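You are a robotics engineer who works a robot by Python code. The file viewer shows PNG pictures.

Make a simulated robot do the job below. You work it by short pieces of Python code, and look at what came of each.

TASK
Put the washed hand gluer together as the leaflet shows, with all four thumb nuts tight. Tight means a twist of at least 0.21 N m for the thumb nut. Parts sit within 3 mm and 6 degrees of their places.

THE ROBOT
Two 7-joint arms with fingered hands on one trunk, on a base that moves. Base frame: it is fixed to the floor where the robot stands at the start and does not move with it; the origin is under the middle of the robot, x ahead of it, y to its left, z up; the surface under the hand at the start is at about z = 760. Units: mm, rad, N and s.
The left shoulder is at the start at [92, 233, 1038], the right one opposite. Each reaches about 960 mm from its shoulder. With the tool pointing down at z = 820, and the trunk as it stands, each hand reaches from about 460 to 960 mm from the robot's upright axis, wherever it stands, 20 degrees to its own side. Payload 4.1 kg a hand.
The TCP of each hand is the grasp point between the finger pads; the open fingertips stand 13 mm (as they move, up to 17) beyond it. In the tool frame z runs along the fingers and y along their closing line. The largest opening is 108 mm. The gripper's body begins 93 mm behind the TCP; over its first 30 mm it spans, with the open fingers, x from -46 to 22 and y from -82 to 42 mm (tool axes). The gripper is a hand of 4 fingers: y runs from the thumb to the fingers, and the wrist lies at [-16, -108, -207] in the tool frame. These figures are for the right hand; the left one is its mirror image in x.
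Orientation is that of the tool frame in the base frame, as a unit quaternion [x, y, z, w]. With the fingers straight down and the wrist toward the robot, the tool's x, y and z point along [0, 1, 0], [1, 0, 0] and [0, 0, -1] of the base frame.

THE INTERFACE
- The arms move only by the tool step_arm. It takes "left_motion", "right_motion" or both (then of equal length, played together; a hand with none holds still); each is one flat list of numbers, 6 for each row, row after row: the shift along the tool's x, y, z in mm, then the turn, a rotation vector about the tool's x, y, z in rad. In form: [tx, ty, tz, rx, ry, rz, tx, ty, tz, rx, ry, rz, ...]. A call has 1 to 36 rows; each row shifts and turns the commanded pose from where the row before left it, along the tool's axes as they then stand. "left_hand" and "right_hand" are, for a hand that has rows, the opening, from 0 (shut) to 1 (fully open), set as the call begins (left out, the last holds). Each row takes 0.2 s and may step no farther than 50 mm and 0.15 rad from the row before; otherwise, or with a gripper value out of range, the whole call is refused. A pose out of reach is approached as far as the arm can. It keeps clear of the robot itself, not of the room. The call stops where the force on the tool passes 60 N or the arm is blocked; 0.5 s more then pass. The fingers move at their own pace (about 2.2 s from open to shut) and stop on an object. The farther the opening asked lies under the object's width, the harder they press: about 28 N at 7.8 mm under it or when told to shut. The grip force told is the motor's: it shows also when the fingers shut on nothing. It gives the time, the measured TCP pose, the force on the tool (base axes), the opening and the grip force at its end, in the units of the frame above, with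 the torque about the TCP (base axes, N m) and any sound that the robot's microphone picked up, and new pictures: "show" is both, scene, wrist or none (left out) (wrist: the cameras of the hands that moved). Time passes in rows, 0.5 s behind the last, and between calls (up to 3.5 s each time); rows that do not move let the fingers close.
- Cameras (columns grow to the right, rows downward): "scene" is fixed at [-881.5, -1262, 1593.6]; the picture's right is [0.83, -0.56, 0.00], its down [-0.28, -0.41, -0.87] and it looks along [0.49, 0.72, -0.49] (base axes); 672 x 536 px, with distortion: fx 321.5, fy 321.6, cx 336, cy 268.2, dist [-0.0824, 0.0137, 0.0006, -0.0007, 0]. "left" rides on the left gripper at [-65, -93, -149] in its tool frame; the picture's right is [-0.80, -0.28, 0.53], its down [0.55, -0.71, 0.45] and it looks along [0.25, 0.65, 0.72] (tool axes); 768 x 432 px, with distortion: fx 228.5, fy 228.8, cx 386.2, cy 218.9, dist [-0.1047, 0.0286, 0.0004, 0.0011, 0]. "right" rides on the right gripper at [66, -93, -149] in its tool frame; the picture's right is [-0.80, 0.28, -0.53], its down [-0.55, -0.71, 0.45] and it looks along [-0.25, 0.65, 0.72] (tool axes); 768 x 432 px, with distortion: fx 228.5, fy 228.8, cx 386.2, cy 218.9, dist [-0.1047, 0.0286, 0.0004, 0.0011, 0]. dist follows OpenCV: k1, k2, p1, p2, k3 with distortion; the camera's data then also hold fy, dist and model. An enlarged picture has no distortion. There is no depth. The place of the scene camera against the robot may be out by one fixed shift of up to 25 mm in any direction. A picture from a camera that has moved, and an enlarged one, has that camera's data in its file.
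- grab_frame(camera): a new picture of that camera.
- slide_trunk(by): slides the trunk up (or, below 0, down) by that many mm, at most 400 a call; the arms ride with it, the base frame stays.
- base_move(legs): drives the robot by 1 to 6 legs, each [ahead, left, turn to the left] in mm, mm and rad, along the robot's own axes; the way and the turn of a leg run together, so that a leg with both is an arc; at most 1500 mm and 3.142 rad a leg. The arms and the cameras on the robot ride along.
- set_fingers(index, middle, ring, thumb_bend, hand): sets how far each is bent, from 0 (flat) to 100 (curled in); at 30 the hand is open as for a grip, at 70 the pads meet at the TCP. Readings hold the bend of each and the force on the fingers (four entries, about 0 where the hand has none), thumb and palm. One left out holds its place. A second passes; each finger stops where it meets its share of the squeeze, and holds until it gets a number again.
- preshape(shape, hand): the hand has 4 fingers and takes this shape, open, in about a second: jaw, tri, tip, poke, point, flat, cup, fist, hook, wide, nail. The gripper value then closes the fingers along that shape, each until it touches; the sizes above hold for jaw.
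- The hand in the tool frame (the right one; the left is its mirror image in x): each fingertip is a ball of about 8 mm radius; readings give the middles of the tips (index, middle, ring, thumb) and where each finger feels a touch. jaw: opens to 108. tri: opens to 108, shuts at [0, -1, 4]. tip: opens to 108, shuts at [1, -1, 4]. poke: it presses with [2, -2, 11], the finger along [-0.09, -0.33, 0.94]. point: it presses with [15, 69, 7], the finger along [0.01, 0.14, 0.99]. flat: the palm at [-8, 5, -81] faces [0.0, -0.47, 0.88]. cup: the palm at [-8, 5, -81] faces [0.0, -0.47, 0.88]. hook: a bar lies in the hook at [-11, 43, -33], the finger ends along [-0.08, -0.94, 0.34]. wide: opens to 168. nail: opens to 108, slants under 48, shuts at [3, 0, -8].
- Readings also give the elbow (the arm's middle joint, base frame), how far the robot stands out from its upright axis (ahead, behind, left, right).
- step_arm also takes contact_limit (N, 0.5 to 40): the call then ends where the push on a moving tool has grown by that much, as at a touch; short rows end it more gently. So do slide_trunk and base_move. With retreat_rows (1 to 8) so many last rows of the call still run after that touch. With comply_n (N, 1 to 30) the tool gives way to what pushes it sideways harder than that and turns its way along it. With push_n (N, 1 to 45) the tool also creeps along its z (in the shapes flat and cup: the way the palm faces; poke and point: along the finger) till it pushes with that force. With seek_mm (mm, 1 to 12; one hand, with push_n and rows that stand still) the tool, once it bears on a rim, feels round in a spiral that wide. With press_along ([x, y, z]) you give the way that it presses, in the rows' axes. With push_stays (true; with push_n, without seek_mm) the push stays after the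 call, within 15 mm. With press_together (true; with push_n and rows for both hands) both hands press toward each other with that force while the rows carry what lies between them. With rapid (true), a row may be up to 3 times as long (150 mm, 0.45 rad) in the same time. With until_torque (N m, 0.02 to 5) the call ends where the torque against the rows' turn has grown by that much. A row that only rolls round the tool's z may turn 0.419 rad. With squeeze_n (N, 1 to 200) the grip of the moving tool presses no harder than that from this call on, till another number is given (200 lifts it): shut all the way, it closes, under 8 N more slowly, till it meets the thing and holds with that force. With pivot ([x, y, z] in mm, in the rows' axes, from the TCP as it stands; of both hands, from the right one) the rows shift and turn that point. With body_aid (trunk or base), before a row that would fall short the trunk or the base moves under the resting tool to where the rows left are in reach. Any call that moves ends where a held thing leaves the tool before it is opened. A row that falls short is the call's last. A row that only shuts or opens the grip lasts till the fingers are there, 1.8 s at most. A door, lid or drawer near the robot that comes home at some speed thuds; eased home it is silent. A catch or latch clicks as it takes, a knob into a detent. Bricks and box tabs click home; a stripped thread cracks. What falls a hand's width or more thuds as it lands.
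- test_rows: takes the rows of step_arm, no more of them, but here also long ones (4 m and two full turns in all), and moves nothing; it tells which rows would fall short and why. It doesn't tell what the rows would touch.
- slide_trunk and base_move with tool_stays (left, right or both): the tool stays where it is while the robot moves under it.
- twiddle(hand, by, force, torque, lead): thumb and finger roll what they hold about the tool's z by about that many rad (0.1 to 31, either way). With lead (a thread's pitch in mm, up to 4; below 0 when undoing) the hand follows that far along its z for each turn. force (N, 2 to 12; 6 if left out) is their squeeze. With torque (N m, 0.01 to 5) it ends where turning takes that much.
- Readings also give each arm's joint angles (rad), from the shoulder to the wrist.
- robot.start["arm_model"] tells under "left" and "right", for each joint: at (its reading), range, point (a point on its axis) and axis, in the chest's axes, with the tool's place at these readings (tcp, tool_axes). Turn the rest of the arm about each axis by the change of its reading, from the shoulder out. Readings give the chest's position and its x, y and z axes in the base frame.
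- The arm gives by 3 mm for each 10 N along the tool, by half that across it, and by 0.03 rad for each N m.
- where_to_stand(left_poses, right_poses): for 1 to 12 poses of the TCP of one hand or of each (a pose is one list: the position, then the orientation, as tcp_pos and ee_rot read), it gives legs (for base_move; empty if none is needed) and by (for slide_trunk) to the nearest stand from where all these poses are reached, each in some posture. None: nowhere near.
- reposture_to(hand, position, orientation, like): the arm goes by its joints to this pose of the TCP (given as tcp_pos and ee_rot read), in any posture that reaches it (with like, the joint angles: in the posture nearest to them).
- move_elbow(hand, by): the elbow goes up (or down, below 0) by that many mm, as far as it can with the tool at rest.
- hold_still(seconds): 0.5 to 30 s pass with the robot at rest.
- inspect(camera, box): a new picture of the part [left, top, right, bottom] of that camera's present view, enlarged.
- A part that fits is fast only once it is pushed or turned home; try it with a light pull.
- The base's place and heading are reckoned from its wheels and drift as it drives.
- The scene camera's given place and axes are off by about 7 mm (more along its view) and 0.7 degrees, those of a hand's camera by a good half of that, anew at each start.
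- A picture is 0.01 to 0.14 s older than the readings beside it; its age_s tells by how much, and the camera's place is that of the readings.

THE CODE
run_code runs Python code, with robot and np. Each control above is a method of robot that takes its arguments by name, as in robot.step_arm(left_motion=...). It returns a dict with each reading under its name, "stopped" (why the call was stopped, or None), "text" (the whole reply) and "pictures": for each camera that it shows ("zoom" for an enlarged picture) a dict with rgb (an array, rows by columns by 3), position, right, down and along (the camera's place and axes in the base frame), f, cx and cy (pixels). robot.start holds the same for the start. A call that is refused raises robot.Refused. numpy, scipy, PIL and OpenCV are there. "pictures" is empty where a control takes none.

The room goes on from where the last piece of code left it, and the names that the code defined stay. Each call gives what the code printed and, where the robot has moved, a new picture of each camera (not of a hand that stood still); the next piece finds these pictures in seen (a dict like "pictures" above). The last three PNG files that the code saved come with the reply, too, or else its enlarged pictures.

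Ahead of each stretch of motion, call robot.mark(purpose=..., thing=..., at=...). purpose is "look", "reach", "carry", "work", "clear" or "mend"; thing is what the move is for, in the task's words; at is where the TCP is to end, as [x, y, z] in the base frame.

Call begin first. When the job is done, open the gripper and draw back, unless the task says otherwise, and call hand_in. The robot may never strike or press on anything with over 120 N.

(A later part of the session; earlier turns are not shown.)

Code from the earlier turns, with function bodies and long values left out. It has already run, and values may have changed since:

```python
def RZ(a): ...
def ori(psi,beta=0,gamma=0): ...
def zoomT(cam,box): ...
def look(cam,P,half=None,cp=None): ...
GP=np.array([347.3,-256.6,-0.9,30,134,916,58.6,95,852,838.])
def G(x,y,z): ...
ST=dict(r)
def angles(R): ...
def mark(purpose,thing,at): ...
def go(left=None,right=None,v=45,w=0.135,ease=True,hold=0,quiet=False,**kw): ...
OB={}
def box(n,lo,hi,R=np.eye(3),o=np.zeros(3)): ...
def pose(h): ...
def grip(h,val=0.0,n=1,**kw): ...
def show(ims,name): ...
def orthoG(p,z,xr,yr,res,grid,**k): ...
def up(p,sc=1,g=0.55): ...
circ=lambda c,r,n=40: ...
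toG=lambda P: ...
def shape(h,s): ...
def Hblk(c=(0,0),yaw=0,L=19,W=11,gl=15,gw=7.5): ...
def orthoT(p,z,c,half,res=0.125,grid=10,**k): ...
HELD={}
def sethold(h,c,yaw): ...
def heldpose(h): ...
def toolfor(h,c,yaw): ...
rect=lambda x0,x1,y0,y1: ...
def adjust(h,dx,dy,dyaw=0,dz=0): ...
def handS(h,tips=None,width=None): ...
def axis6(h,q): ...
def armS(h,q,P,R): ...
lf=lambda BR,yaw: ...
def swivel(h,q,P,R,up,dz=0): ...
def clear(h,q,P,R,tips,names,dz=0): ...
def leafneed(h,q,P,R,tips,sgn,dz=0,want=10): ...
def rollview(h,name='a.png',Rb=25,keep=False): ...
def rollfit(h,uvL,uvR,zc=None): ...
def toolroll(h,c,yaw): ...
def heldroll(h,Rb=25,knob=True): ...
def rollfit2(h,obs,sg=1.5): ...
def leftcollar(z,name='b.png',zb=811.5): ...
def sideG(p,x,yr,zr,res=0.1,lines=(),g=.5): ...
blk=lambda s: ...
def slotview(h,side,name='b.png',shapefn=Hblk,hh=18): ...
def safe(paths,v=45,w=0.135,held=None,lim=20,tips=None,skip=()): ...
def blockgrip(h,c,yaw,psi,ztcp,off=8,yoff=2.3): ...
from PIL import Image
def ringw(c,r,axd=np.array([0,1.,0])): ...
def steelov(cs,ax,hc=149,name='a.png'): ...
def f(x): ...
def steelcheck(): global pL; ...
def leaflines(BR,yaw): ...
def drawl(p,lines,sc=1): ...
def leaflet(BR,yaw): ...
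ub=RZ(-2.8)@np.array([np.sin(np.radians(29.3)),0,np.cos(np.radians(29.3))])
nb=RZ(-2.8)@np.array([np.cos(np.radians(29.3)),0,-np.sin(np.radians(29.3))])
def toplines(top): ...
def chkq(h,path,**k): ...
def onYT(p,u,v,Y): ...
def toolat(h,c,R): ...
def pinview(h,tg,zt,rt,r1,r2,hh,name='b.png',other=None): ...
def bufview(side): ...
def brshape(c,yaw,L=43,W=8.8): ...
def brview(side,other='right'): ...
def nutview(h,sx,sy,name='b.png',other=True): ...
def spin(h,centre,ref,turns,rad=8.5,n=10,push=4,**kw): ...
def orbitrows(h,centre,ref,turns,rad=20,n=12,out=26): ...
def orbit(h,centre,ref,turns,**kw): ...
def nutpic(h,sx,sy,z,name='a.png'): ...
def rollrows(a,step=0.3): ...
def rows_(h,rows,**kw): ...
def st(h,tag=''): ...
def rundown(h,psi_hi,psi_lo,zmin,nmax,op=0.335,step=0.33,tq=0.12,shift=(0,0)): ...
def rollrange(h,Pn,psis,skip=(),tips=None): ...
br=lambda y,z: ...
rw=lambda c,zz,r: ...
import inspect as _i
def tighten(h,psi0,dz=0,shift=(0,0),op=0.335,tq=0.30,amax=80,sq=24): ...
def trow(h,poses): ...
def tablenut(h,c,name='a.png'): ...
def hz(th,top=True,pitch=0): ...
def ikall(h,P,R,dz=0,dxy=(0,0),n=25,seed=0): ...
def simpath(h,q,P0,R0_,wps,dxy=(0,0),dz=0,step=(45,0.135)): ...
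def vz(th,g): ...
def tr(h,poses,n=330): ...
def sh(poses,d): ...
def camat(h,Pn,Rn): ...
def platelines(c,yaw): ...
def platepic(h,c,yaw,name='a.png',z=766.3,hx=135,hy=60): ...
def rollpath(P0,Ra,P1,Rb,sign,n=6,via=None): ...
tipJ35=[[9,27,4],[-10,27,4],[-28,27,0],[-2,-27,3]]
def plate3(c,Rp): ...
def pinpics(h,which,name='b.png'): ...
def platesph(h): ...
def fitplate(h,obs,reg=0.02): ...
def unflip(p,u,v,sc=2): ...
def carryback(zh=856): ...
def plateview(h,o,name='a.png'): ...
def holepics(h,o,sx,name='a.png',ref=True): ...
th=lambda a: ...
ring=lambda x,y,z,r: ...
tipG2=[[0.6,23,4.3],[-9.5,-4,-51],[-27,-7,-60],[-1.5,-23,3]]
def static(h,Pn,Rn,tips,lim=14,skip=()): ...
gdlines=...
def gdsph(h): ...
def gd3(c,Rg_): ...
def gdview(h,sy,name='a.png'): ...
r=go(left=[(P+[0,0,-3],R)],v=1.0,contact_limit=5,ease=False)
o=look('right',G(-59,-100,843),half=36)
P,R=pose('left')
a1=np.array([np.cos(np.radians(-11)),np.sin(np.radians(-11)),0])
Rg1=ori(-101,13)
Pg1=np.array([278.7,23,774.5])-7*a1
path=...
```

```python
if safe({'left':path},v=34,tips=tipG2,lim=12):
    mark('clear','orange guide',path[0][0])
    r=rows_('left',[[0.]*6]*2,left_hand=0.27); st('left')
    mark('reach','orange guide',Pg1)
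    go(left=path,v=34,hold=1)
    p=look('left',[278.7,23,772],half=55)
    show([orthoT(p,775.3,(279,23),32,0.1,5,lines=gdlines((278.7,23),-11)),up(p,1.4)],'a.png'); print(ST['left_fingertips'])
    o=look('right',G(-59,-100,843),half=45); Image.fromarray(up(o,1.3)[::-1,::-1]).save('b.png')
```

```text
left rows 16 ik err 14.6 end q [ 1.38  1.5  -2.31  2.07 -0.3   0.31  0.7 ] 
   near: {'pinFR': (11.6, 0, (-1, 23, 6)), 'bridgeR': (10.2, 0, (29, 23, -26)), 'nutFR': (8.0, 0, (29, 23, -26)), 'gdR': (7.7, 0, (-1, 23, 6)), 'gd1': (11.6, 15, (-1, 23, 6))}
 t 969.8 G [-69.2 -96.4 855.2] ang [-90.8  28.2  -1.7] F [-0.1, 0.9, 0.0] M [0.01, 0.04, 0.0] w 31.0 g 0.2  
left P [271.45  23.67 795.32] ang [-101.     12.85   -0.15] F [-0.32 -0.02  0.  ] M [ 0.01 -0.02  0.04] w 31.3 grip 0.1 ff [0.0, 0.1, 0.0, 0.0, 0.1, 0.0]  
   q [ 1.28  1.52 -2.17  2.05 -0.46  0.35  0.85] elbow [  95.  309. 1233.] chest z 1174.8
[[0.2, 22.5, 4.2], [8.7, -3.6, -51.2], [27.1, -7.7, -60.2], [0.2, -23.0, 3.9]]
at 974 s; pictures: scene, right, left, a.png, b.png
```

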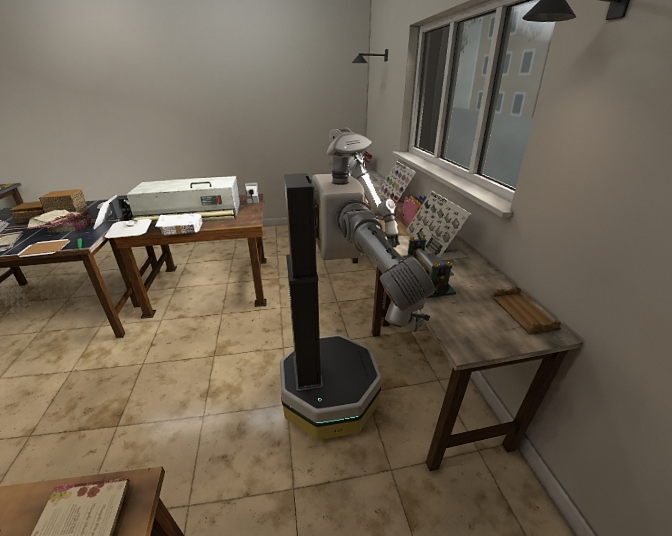

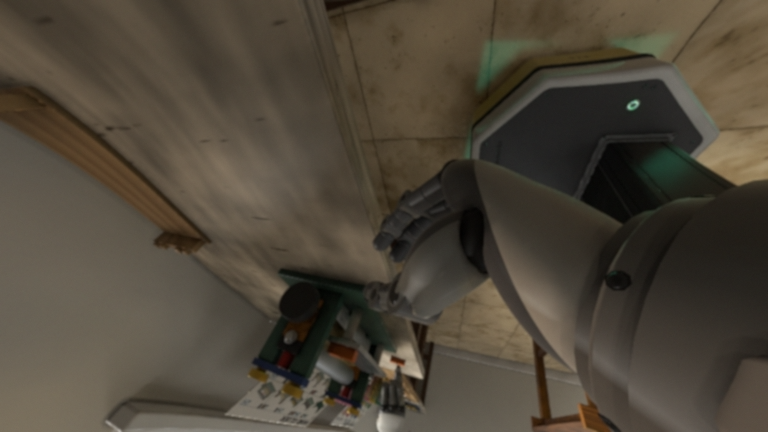

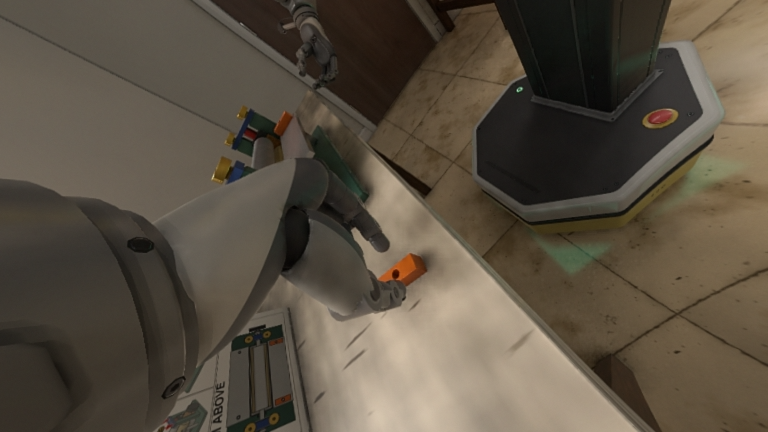

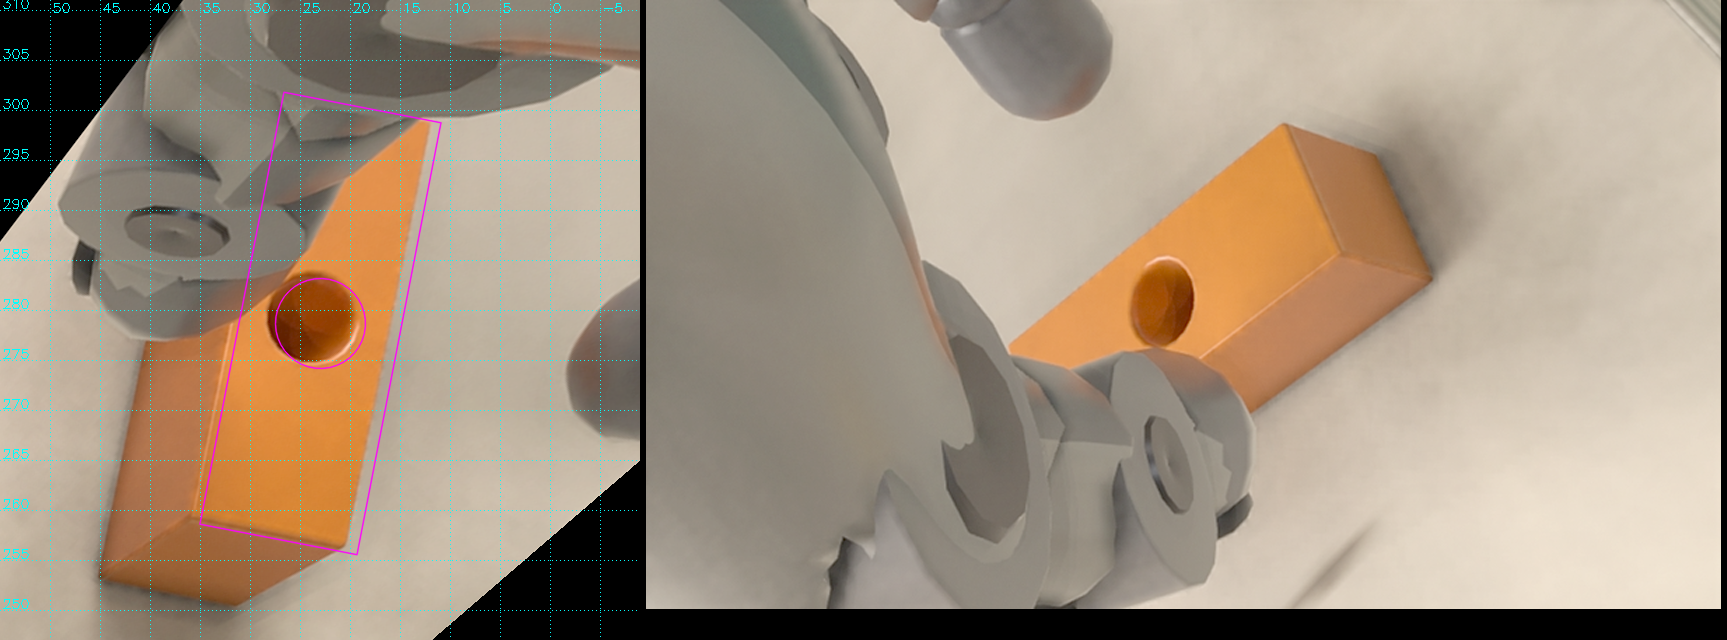

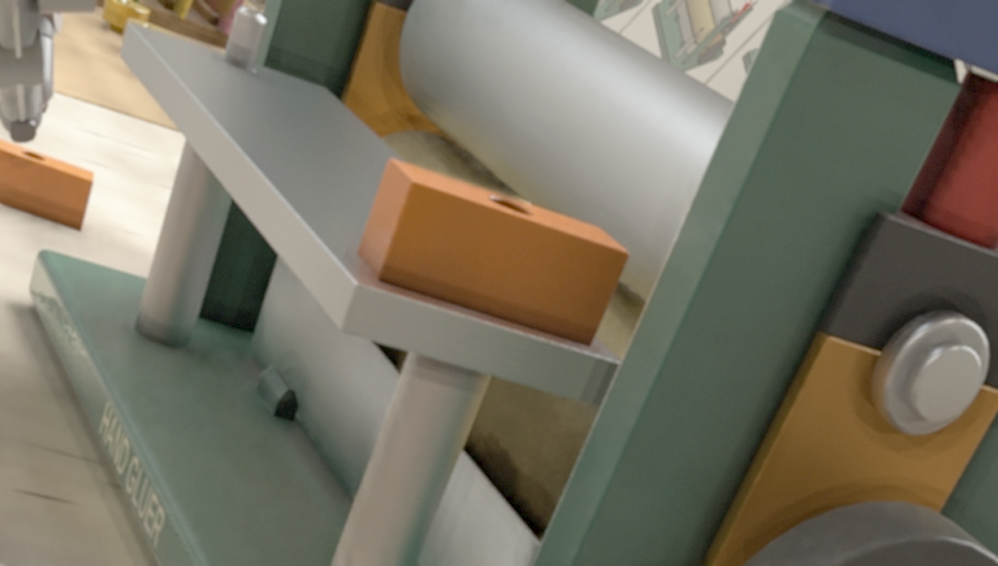

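```python
gc=np.array([279.3,23.8,774.7]); Rg1=ori(-101.2,13); Pg1=gc-7*a1
r=go(left=[(Pg1+[0,0,7],Rg1),(Pg1,Rg1)],v=5.5,contact_limit=3)
grip('left',0.0,n=5,squeeze_n=10)
p=look('left',[278.7,23,772],half=50)
show([orthoT(p,775.3,(279,23),32,0.1,5,lines=gdlines(gc,-11.2)),up(p,1.4)],'a.png')
```

```text
left P [272.06  24.59 773.96] ang [-101.01   12.72   -0.21] F [ 0.39 -0.16 -0.7 ] M [0.01 0.01 0.02] w 31.3 grip 0.1 ff [0.1, 0.0, 0.0, 0.0, 0.0, 0.1]  
   q [ 1.21  1.49 -2.13  2.02 -0.42  0.33  0.8 ] elbow [  99.  308. 1219.] chest z 1174.8
left P [272.15  24.6  774.15] ang [-101.03   12.8    -0.18] F [0.48 0.41 0.5 ] M [ 0.02 -0.01  0.  ] w 14.2 grip 10.5 ff [8.4, 0.1, 0.1, 0.0, 8.3, 0.1] [[-1.6, 7.9, 3.5], None, None, [0.1, -8.3, 3.0]] 
   q [ 1.21  1.49 -2.13  2.02 -0.42  0.33  0.8 ] elbow [  99.  308. 1219.] chest z 1174.8
   tips [[-1.3, 12.7, 2.9], [9.0, -2.5, -63.2], [27.9, -3.9, -71.2], [0.0, -14.4, 1.9]]
at 978 s; pictures: scene, left, a.png
```

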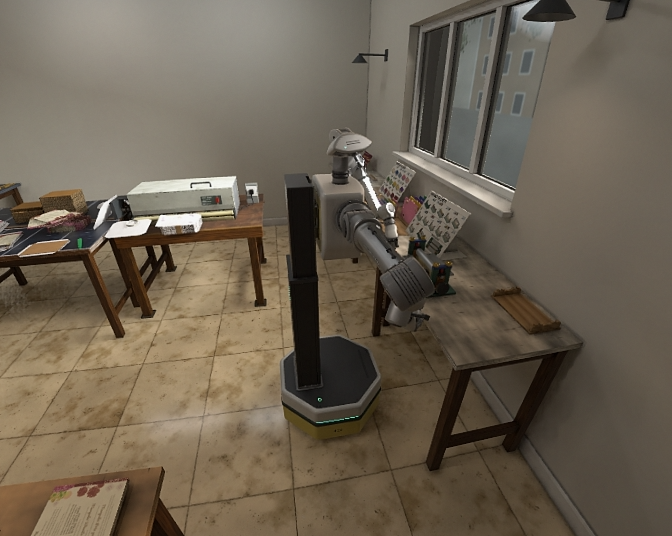

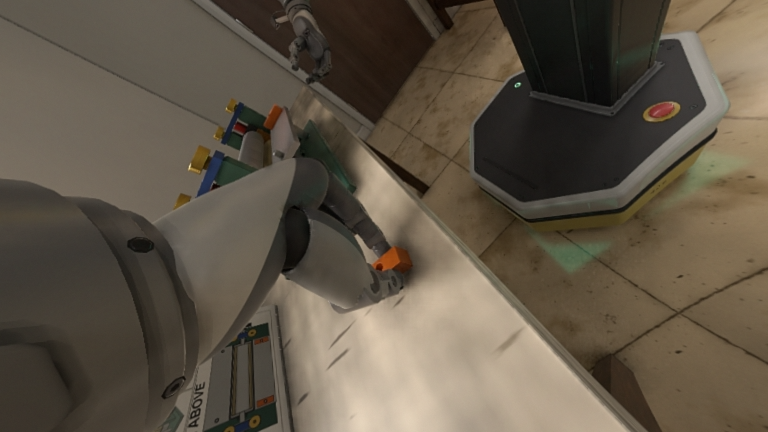

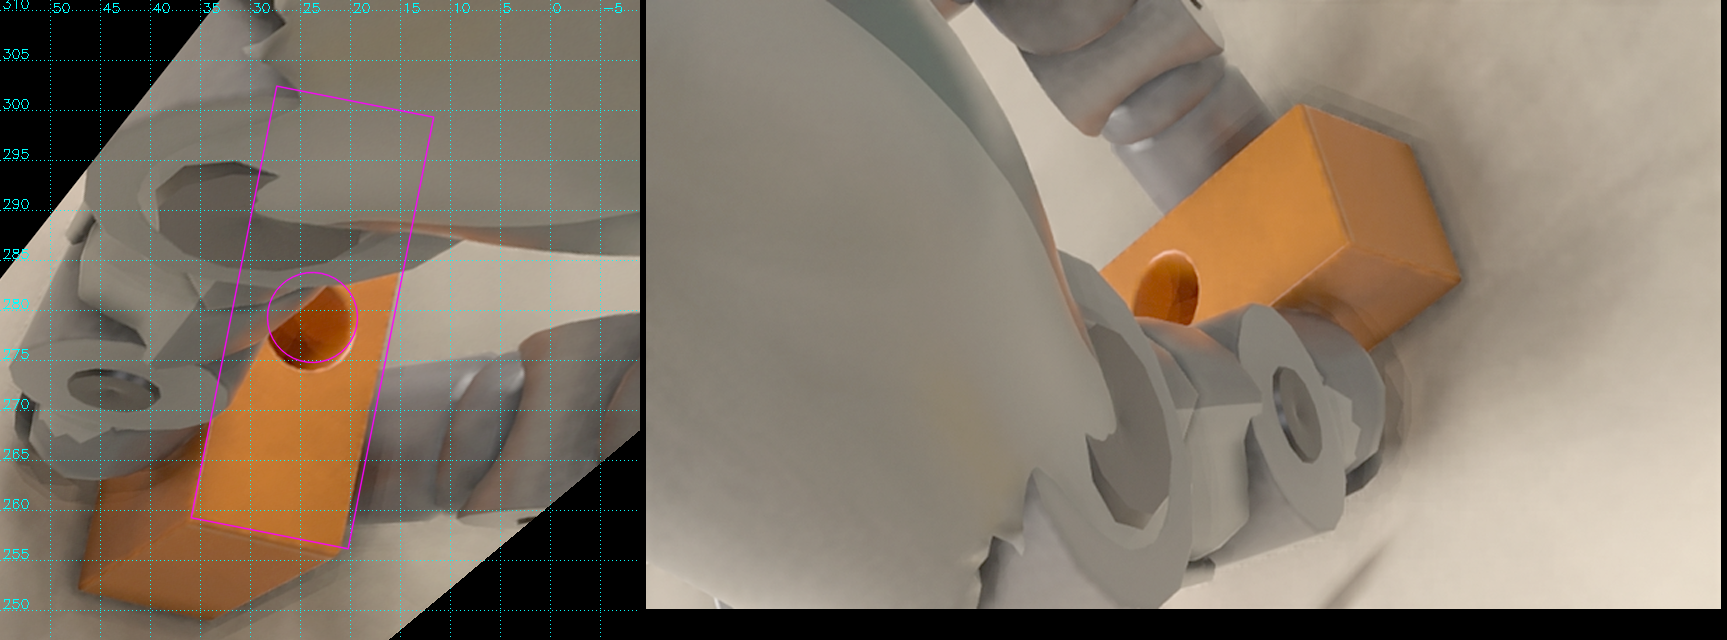

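```python
sethold('left',[278.5,24.2,775.3],-11.5); OB.pop('gd1',None)
Pt,Rt=toolfor('left',G(-59,96.2,873),GP[2]); print(toG(Pt),angles(Rt))
P,R=pose('left'); Ph=Pt+[-4,-2,0]
path=[(P+[-2,0,35],R,15),([252,-55,880],RZ(6)@R,40),([255,-150,884],Rt,14),(Ph,Rt)]
mark('carry','orange guide',Pt+[0,0,-17])
safe({'left':path},v=10,held=gdsph('left'),lim=16)
if safe({'left':path},v=30,held=gdsph('left'),lim=16):
    go(left=path,v=30,hold=1); p,o=gdview('left',1,'b.png')
    c,Rg_=heldpose('left'); cg=toG(c)
    show([orthoG(p,839.3,(-92,-48),(80,114),0.08,4,g=.8,lines=[rect(-86.75,-31.25,-108,108),circ((-59,96.2),4.5)]),orthoG(p,c[2],(-92,-48),(78,112),0.08,4,g=.8,lines=[rect(cg[0]-22,cg[0]+22,cg[1]-8,cg[1]+8),circ(cg,4.5)])],'a.png')
```

```text
held at [ 6.41 -0.82  0.27]
[-65.31  95.33 871.85] [-89.79  12.8   -0.18]
left rows 28 ik err 3.5 end q [ 1.85  1.02 -2.5   2.27 -0.76 -0.2   1.86] 
   near: {'table': (3.1, 0, (-9, -1, 5)), 'pinFL': (6.4, 27, (10, -1, 9)), 'nutFL': (15.6, 25, (28, -3, -31))}
left rows 11 ik err 0.8 end q [ 1.86  1.01 -2.51  2.26 -0.82 -0.2   1.92] 
   near: {'table': (9.3, 0, (-9, -1, 5)), 'pinFL': (6.4, 10, (10, -1, 9)), 'nutFL': (15.5, 9, (28, -3, -31))}
left P [ 275.39 -164.24  872.64] ang [-89.68  13.13  -0.25] F [-0.82 -0.12 -0.9 ] M [ 0.01  0.01 -0.01] w 13.4 grip 9.5 ff [8.3, 0.1, 0.1, 0.1, 8.2, 0.1] [[-1.1, 7.8, 4.8], None, None, [0.5, -8.3, 3.2]] 
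   q [ 1.84  1.05 -2.5   2.3  -0.69 -0.23  1.75] elbow [ 240.  173. 1324.] chest z 1175.4
guide [-63.7  93.8 873.8] [-0.2 -0.3 -0.1]
at 982 s; pictures: scene, right, left, a.png
```

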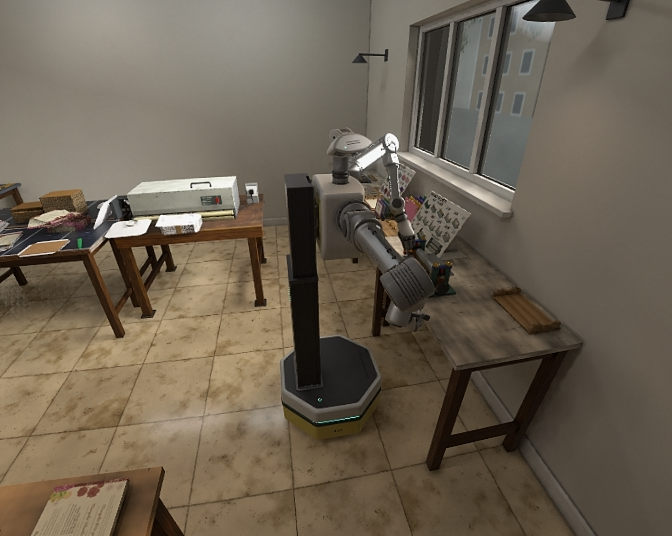

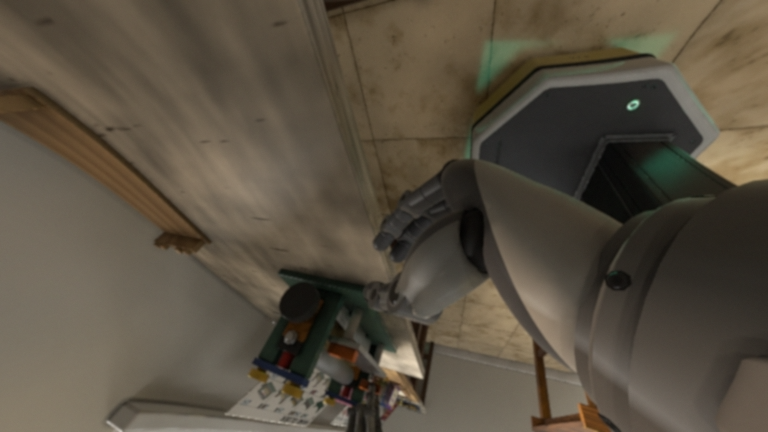

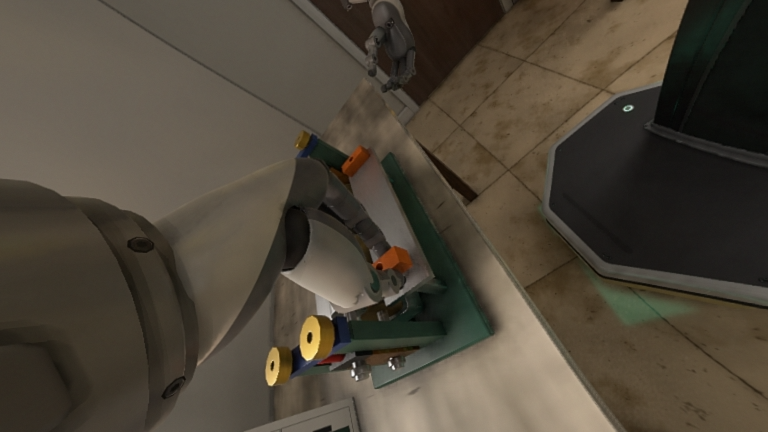

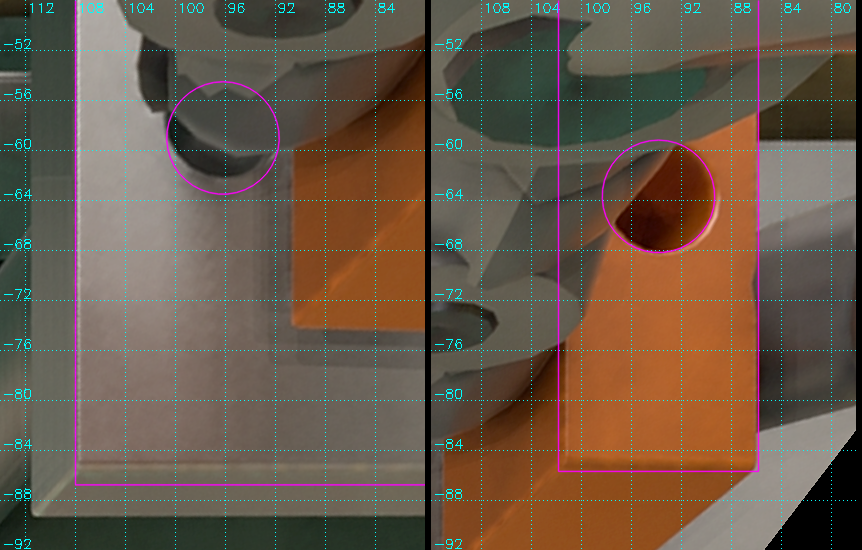

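```python
Pa,Ra=adjust('left',5.1,2.9,-0.1)
r=go(left=[(Pa+[0,0,-3],Ra)],v=4,contact_limit=3)
if not r['stopped']:
    r=go(left=[(Pa+[0,0,-20.5],Ra)],v=2.4,contact_limit=4)
p,o=gdview('left',1,'a.png')
```

```text
left P [ 281.13 -162.04  868.85] ang [-89.74  13.09  -0.25] F [ 0.1 -0.5  0. ] M [-0.    0.01  0.02] w 13.4 grip 9.9 ff [8.2, 0.0, 0.0, 0.0, 8.2, 0.1] [[-1.8, 7.3, 3.6], None, None, [0.2, -7.9, 2.6]] 
   q [ 1.82  1.06 -2.49  2.28 -0.69 -0.2   1.75] elbow [ 239.  174. 1318.] chest z 1175.4
STOPPED stopped in row 9 (left hand): the force on the tool changed by as much as was asked; the commanded pose now lies on the row's line, as far along as the tool got
  >> heard: snap
  >> stopped in row 9 (left hand): the force on the tool changed by as much as was asked; the commanded pose now lies on the row's line, as far along as the tool got
left P [ 279.7  -160.03  855.24] ang [-89.76  13.14  -0.31] F [ 0.27 -1.95  0.2 ] M [-0.04  0.01  0.01] w 12.5 grip 10.3 ff [9.0, 0.0, 0.1, 0.1, 7.0, 0.1] [[-1.2, 8.7, 3.6], None, None, [-1.1, -8.2, 1.8]] 
   q [ 1.77  1.05 -2.48  2.27 -0.7  -0.22  1.73] elbow [ 243.  180. 1301.] chest z 1175.4
guide [-59.4  98.1 856.4] [-0.3 -0.3 -0.1]
at 985 s; pictures: scene, right, left
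```

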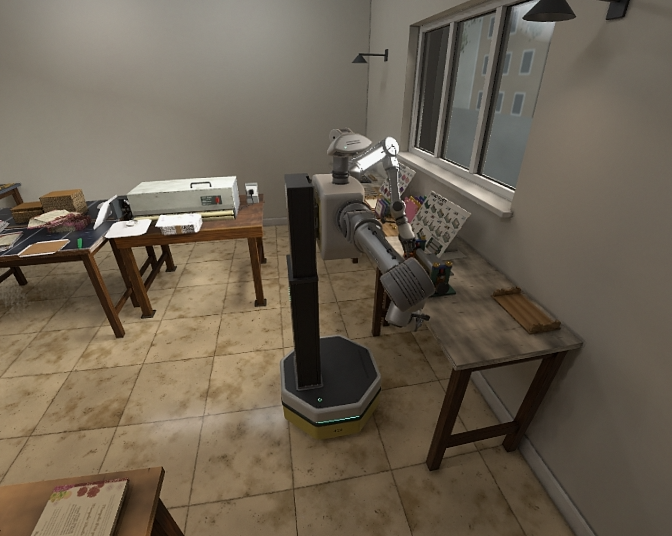

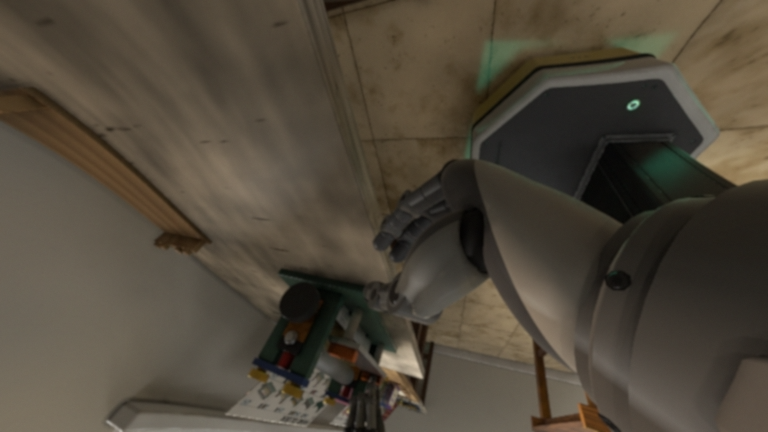

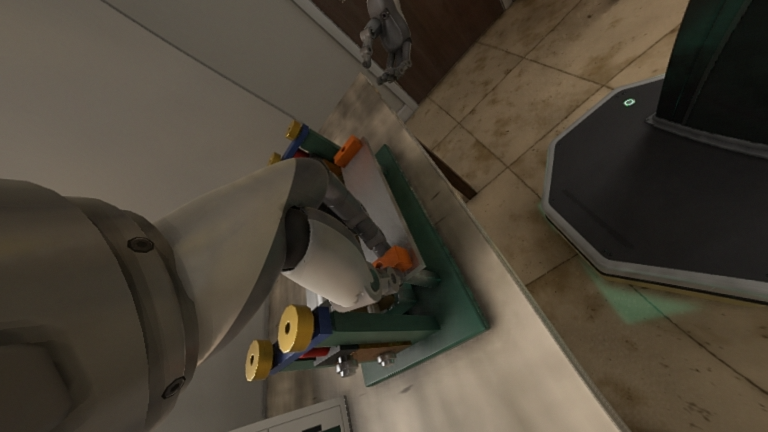

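View /workdir/runs/start0/a.png

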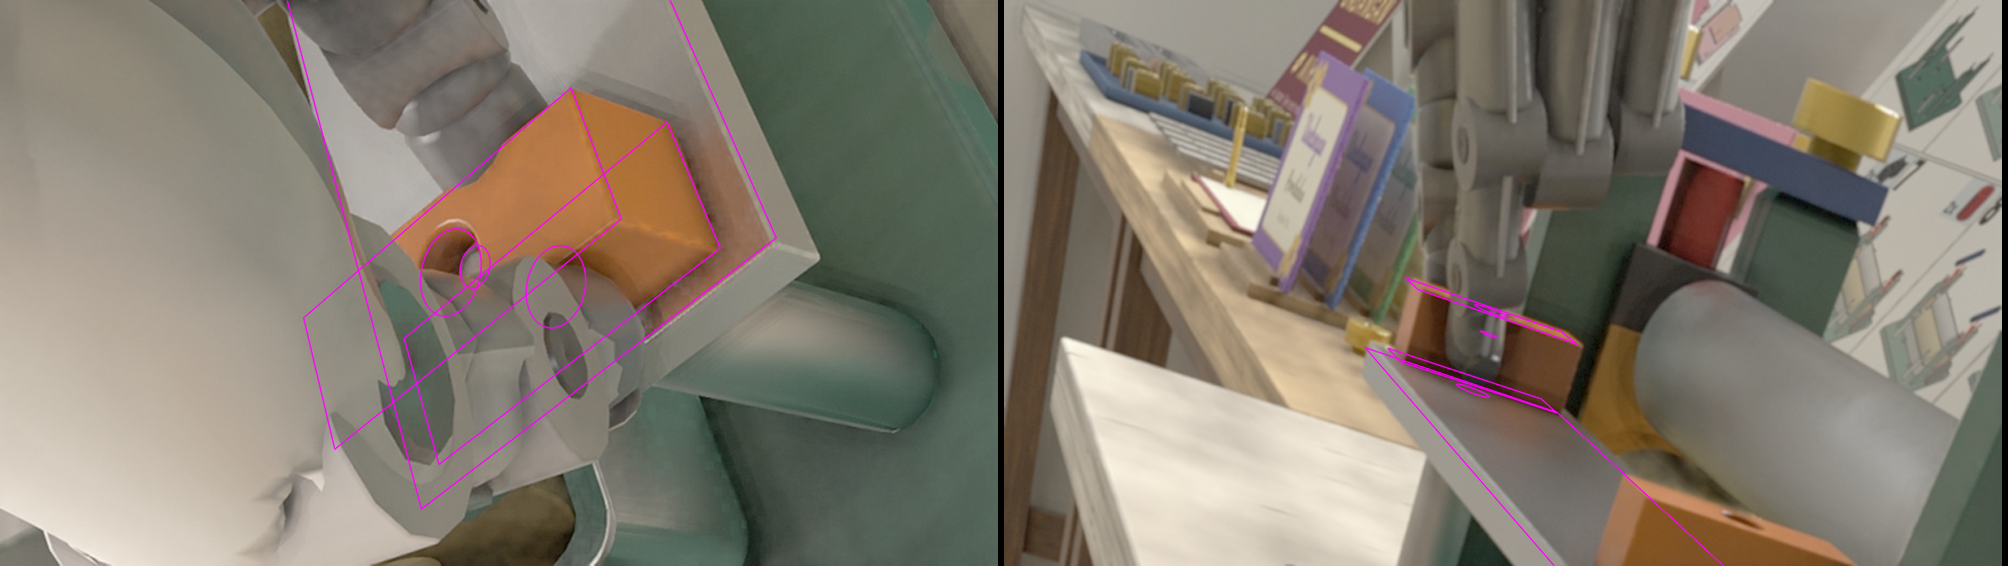

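```python
P,R=pose('left'); HELD.pop('left',None)
box('gdL',(-81,88.2,840),(-37,104.2,855.5),RZ(GP[2]),G(0,0,0))
p1=[(P+[-12,0,30],R,12),([254,-120,893],R,20),([275,-20,905],ori(-88,8),40),([360,50,950],ori(-70,0,4))]
ok=safe({'left':p1},v=10,tips=tipG2,lim=14); ok=safe({'left':p1},v=32,tips=tipG2,lim=14)
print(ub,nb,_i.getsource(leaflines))
if ok:
    mark('clear','orange guide',p1[-1][0])
    r=rows_('left',[[0.]*6]*2,left_hand=0.27); st('left')
    go(left=p1,v=32)
    pl=zoomT('left',[0,0,768,432]); Image.fromarray(drawl(pl,leaflines((482,-97),1.8),1.6)).save('a.png')
    o=look('right',G(-59,0,850),half=110); Image.fromarray(up(o,1.6)[::-1,::-1]).save('b.png')
```

```text
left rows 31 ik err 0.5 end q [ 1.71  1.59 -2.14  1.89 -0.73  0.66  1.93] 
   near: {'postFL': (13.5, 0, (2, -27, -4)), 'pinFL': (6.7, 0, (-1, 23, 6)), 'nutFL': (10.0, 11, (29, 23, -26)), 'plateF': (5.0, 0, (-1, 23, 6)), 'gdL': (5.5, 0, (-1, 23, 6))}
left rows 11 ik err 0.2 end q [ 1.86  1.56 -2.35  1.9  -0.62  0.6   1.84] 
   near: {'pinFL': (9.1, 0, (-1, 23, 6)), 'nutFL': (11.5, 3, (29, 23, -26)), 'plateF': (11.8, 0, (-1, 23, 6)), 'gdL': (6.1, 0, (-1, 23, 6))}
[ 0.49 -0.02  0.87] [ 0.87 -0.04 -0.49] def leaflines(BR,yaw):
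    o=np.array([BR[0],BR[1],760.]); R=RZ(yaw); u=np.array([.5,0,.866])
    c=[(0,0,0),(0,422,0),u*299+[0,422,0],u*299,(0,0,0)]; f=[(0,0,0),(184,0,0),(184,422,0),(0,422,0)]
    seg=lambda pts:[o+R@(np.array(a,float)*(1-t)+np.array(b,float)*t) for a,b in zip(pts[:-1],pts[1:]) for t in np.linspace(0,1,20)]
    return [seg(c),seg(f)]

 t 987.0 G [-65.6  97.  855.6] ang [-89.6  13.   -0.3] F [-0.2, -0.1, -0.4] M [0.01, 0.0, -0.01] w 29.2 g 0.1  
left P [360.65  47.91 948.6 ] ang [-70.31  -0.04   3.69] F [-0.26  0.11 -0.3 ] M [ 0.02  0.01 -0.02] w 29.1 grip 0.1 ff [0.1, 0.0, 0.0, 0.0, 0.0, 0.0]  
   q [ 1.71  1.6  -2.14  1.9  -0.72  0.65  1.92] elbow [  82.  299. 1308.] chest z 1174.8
at 990 s; pictures: scene, right, left, a.png, b.png
```

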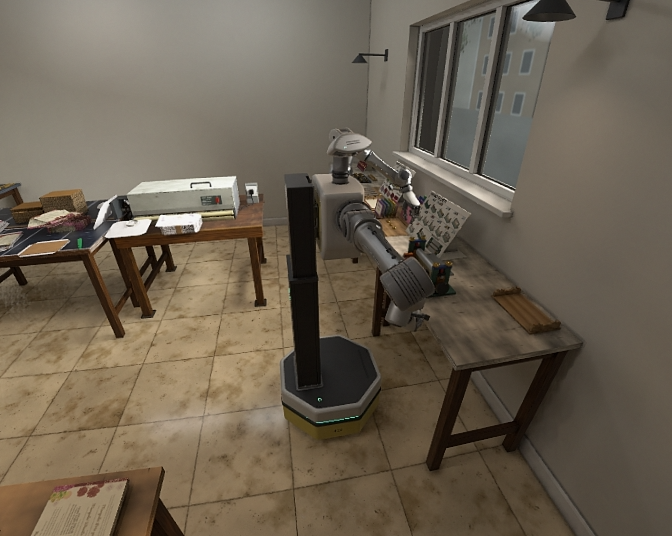

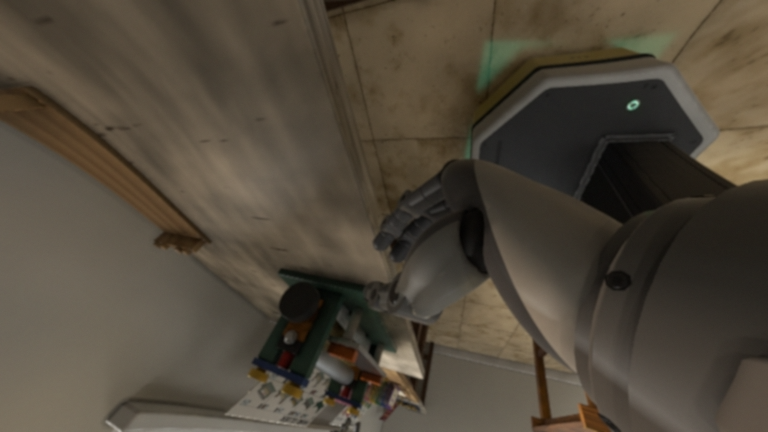

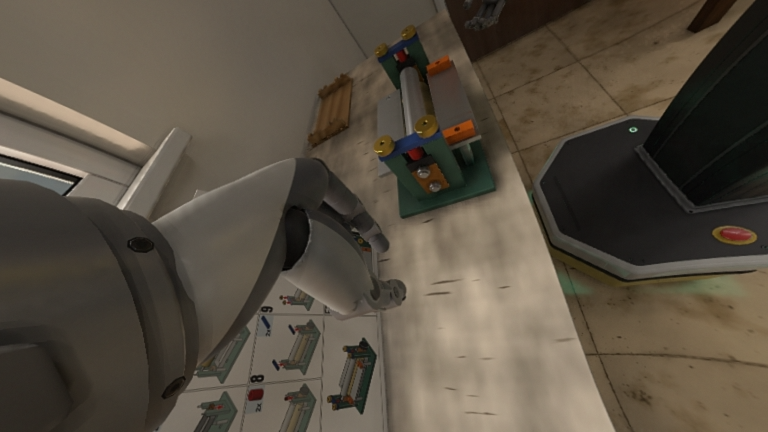

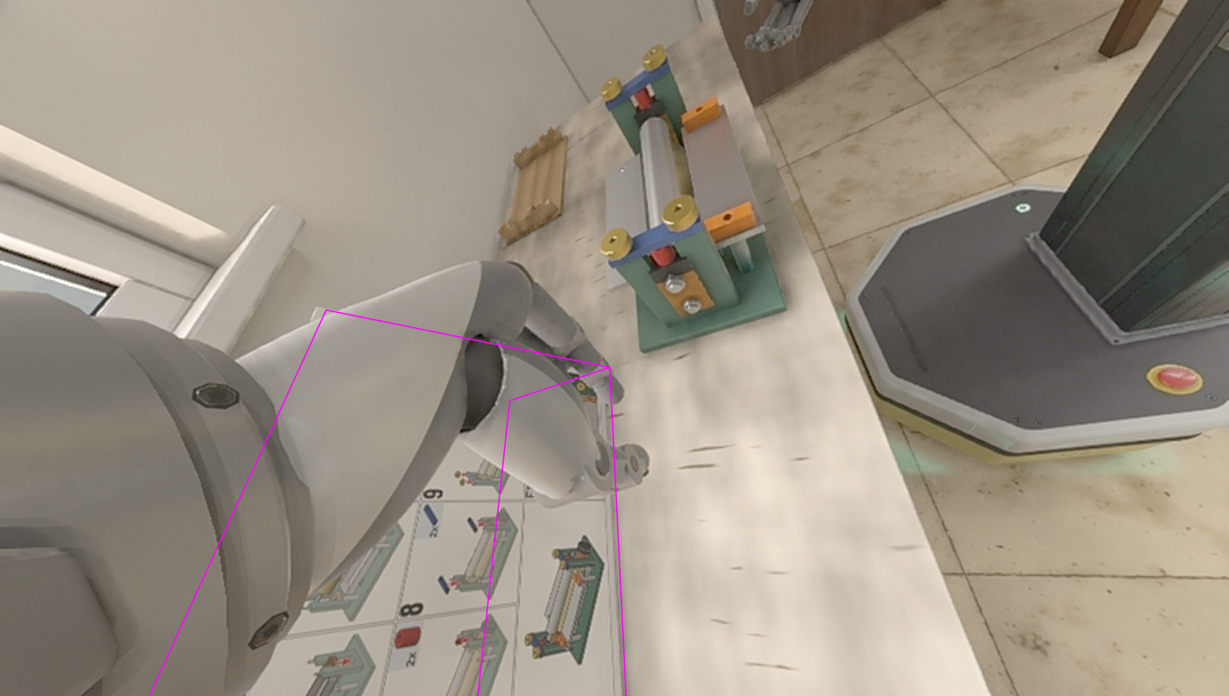

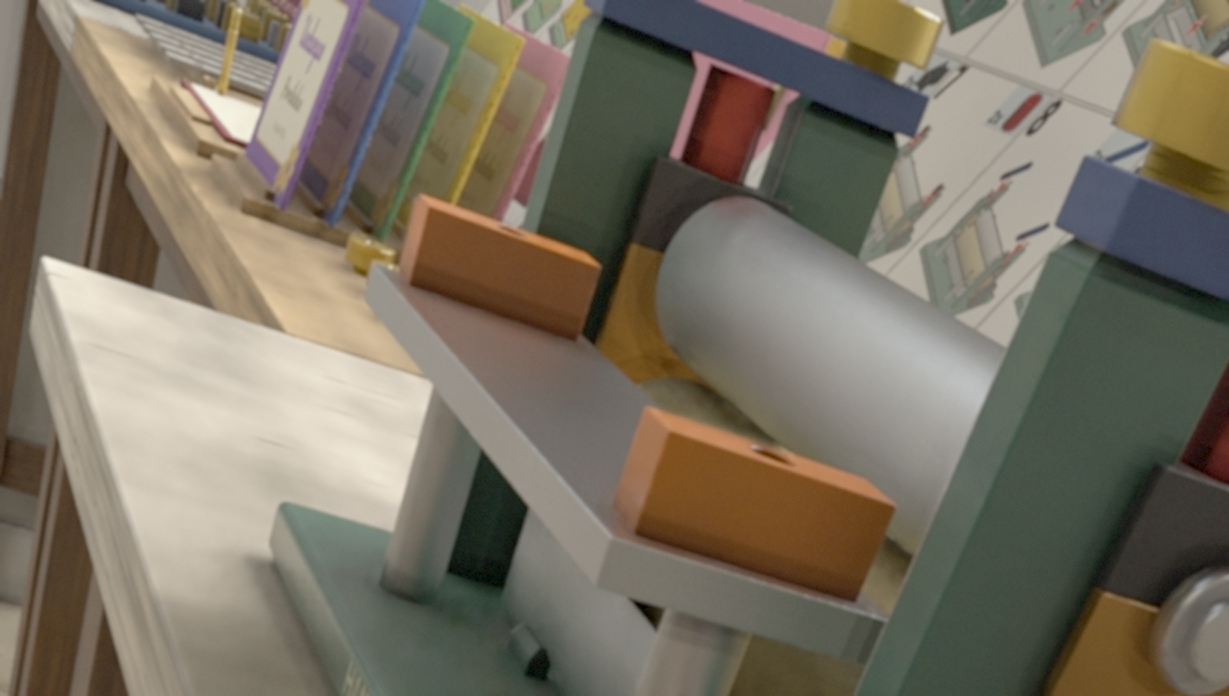

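```python
ims=[]
for sy in(1,-1):
    p=look('left',G(-59,96.2*sy,850),half=55)
    ims.append(orthoG(p,855.8,(-92,-26),(round(96*sy-24),round(96*sy+24)),0.12,8,g=.8,lines=[rect(-81,-37,96.2*sy-8,96.2*sy+8),circ((-59,96.2*sy),4.5)]))
show(ims,'a.png')
p=look('left',G(0,60,850),half=170)
ring=lambda x,y,z,r:[G(a,b,z) for a,b in circ((x,y),r)]
Ls=[ring(30*a,135*b,920.7,13.8) for a in(1,-1) for b in(1,-1)]+[[G(a,b,840.2) for a,b in rect(s*31.25,s*86.75,-108,108)] for s in(1,-1)]
Image.fromarray(np.rot90(drawl(p,Ls,2.2),0)).save('b.png')
```

```text
at 990 s; pictures: a.png, b.png
```

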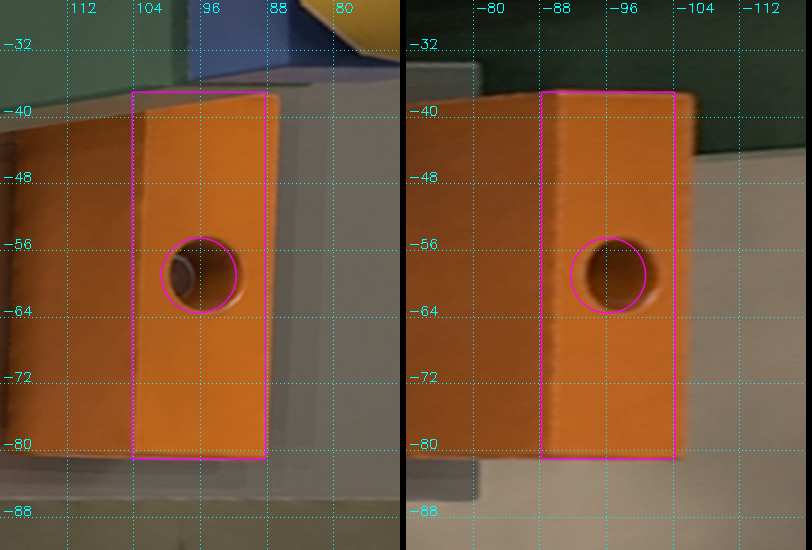

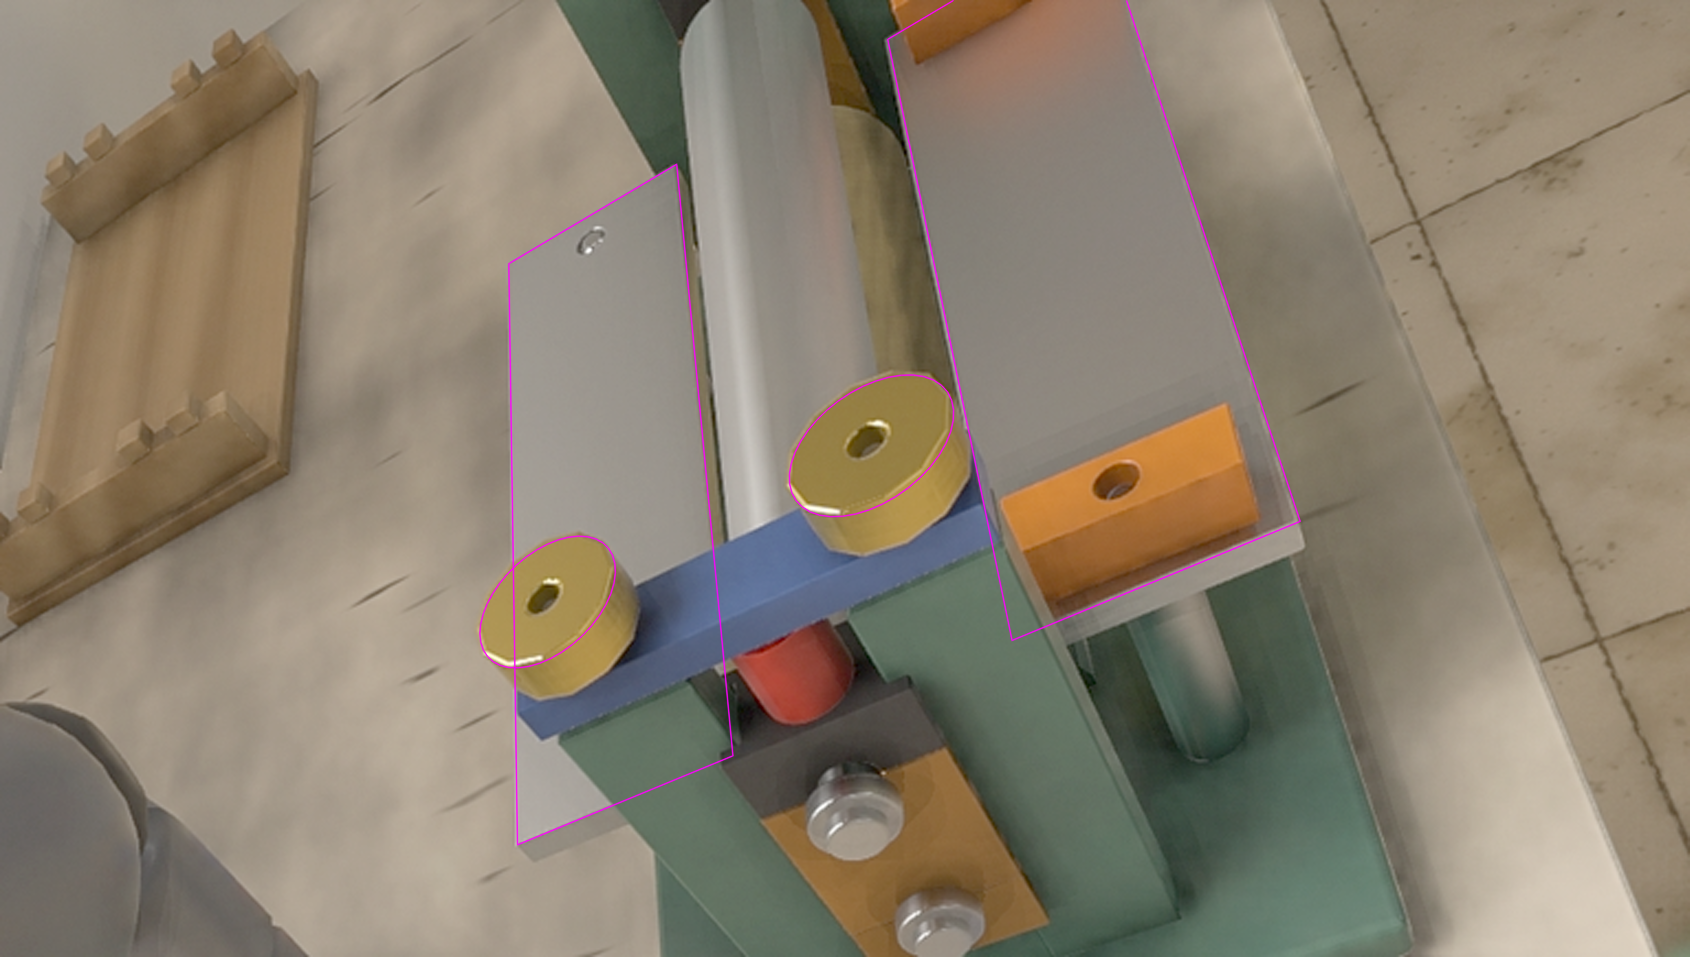

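```python
print(OB.keys())
st('left'); st('right')
```

```text
dict_keys(['leaflet', 'lfoot', 'lstrut', 'lstrut2', 'table', 'wall', 'sill', 'boards', 'rack', 'gbase', 'postFL', 'studFL', 'pinFL', 'postFR', 'studFR', 'pinFR', 'postBL', 'studBL', 'pinBL', 'postBR', 'studBR', 'pinBR', 'trough', 'rackL', 'rackR', 'glue', 'knob', 'steel', 'colgL', 'colsL', 'blkL', 'bufL', 'colgR', 'colsR', 'blkR', 'bufR', 'bridgeL', 'bridgeR', 'nutFR', 'nutBL', 'nutBR', 'nutFL', 'plateB', 'plateF', 'gdR', 'gdL'])
 t 990.2 G [ 14.3 305.2 948.3] ang [-70.2  -0.1   3.7] F [-0.2, 0.2, -0.3] M [0.02, 0.0, -0.02] w 29.1 g 0.1  
 t 990.2 G [-157.8 -303.7  814.4] ang [-134.9    0.1   90. ] F [-0.2, -0.9, 0.0] M [0.01, 0.0, -0.01] w 28.5 g 0.2
at 990 s; pictures: none, as the robot has not moved
```

```python
p=zoomT('scene',[270,150,480,320]) 
print(p.keys() if isinstance(p,dict) else type(p))
im=drawl(p,leaflines((482,-97),1.8)+leaflines((484,-363),-2),1)
from PIL import Image
Image.fromarray(im).save('a.png')
print(im.shape)
```

```text
dict_keys(['position', 'right', 'down', 'along', 'f', 'cx', 'cy', 'age_s', 'rgb', 'cam', 'R0', 'P0'])
(538, 672, 3)
at 990 s; pictures: a.png
```

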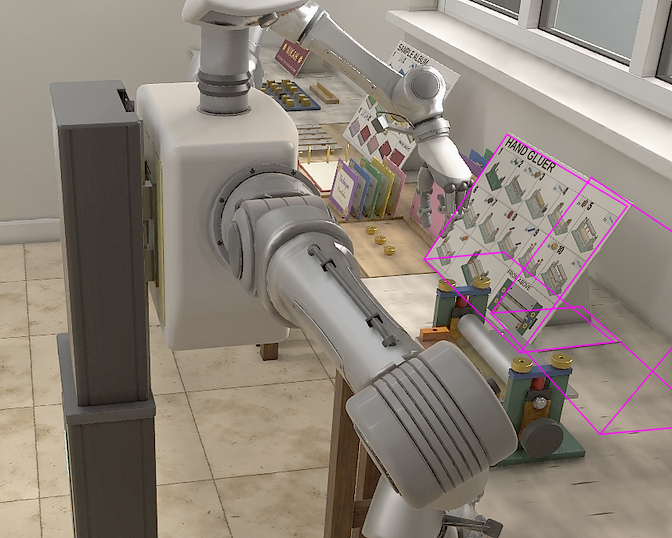

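```python
leaflet((482,-97),1.8)
yaw=1.8
ub=RZ(yaw)@np.array([np.sin(np.radians(29.3)),0,np.cos(np.radians(29.3))]); nb=RZ(yaw)@np.array([np.cos(np.radians(29.3)),0,-np.sin(np.radians(29.3))])
top=np.array([482,-97,760.])+RZ(yaw)@np.array([0,209,0])+ub*303.5
Rg=ori(yaw,0,23); Pg=top-ub*15+nb*1.8+2*Rg[:,1]
print('top',top,'Pg',Pg, 'toolz',Rg[:,2])
Ppre=Pg-Rg[:,2]*52
print('pre',Ppre)
print(tipJ35)
pathA=[(np.array([470,85,1050.]),ori(-35,0,12),60),(np.array([590,112,1072.]),ori(-3,0,21),30),(Ppre,Rg)]
print(safe({'left':pathA},tips=tipJ35,lim=40))
# final pose
yaw2=-2.0
ub2=RZ(yaw2)@np.array([np.sin(np.radians(29.3)),0,np.cos(np.radians(29.3))]); nb2=RZ(yaw2)@np.array([np.cos(np.radians(29.3)),0,-np.sin(np.radians(29.3))])
top2=np.array([484,-363,760.])+RZ(yaw2)@np.array([0,209,0])+ub2*303.5
Rg2=ori(yaw2,0,23); Pg2=top2-ub2*15+nb2*1.8+2*Rg2[:,1]
print('Pg2',Pg2)
print(tr('left',[(p_[0],p_[1]) for p_ in pathA]+[(Pg,Rg),(Pg2,Rg2),(Pg2+[14,0,62],Rg2)],n=700))
print(chkq('left',pathA+[(Pg,Rg),(Pg2,Rg2),(Pg2+[14,0,62],Rg2)],tips=tipJ35,lim=40,skip=('leaflet','lfoot','lstrut','lstrut2')))
```

```text
top [ 623.89  116.56 1024.67] Pg [ 619.96  116.44 1009.93] toolz [-0.39 -0.01 -0.92]
pre [ 640.27  117.08 1057.8 ]
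[[9, 27, 4], [-10, 27, 4], [-28, 27, 0], [-2, -27, 3]]
left rows 12 ik err 0.3 end q [ 1.78  0.84 -2.44  0.52 -0.47  1.21  2.95] 
   near: {'leaflet': (21.9, 9, (10, 27, 5)), 'lstrut2': (29.5, 11, (-9, 27, 6)), 'sill': (11.5, 11, (12, 41, -51))}
True
Pg2 [ 635.8  -159.17 1009.93]
left hand would fall short: row 5, 6 (row 5: joint 5, 7 at its end (1 is at the shoulder); short by 209.0 mm and 0.07 rad; another posture of the arm reaches the last pose; with body_aid the robot looks for a place from which the rows are in reach) 
left rows 20 ik err 72.0 end q [ 1.97  0.44 -2.57  0.61 -0.25  1.15  3.  ]     near: {'sill': (1.2, 19, (32, 46, -40))}
at 990 s; pictures: scene
```

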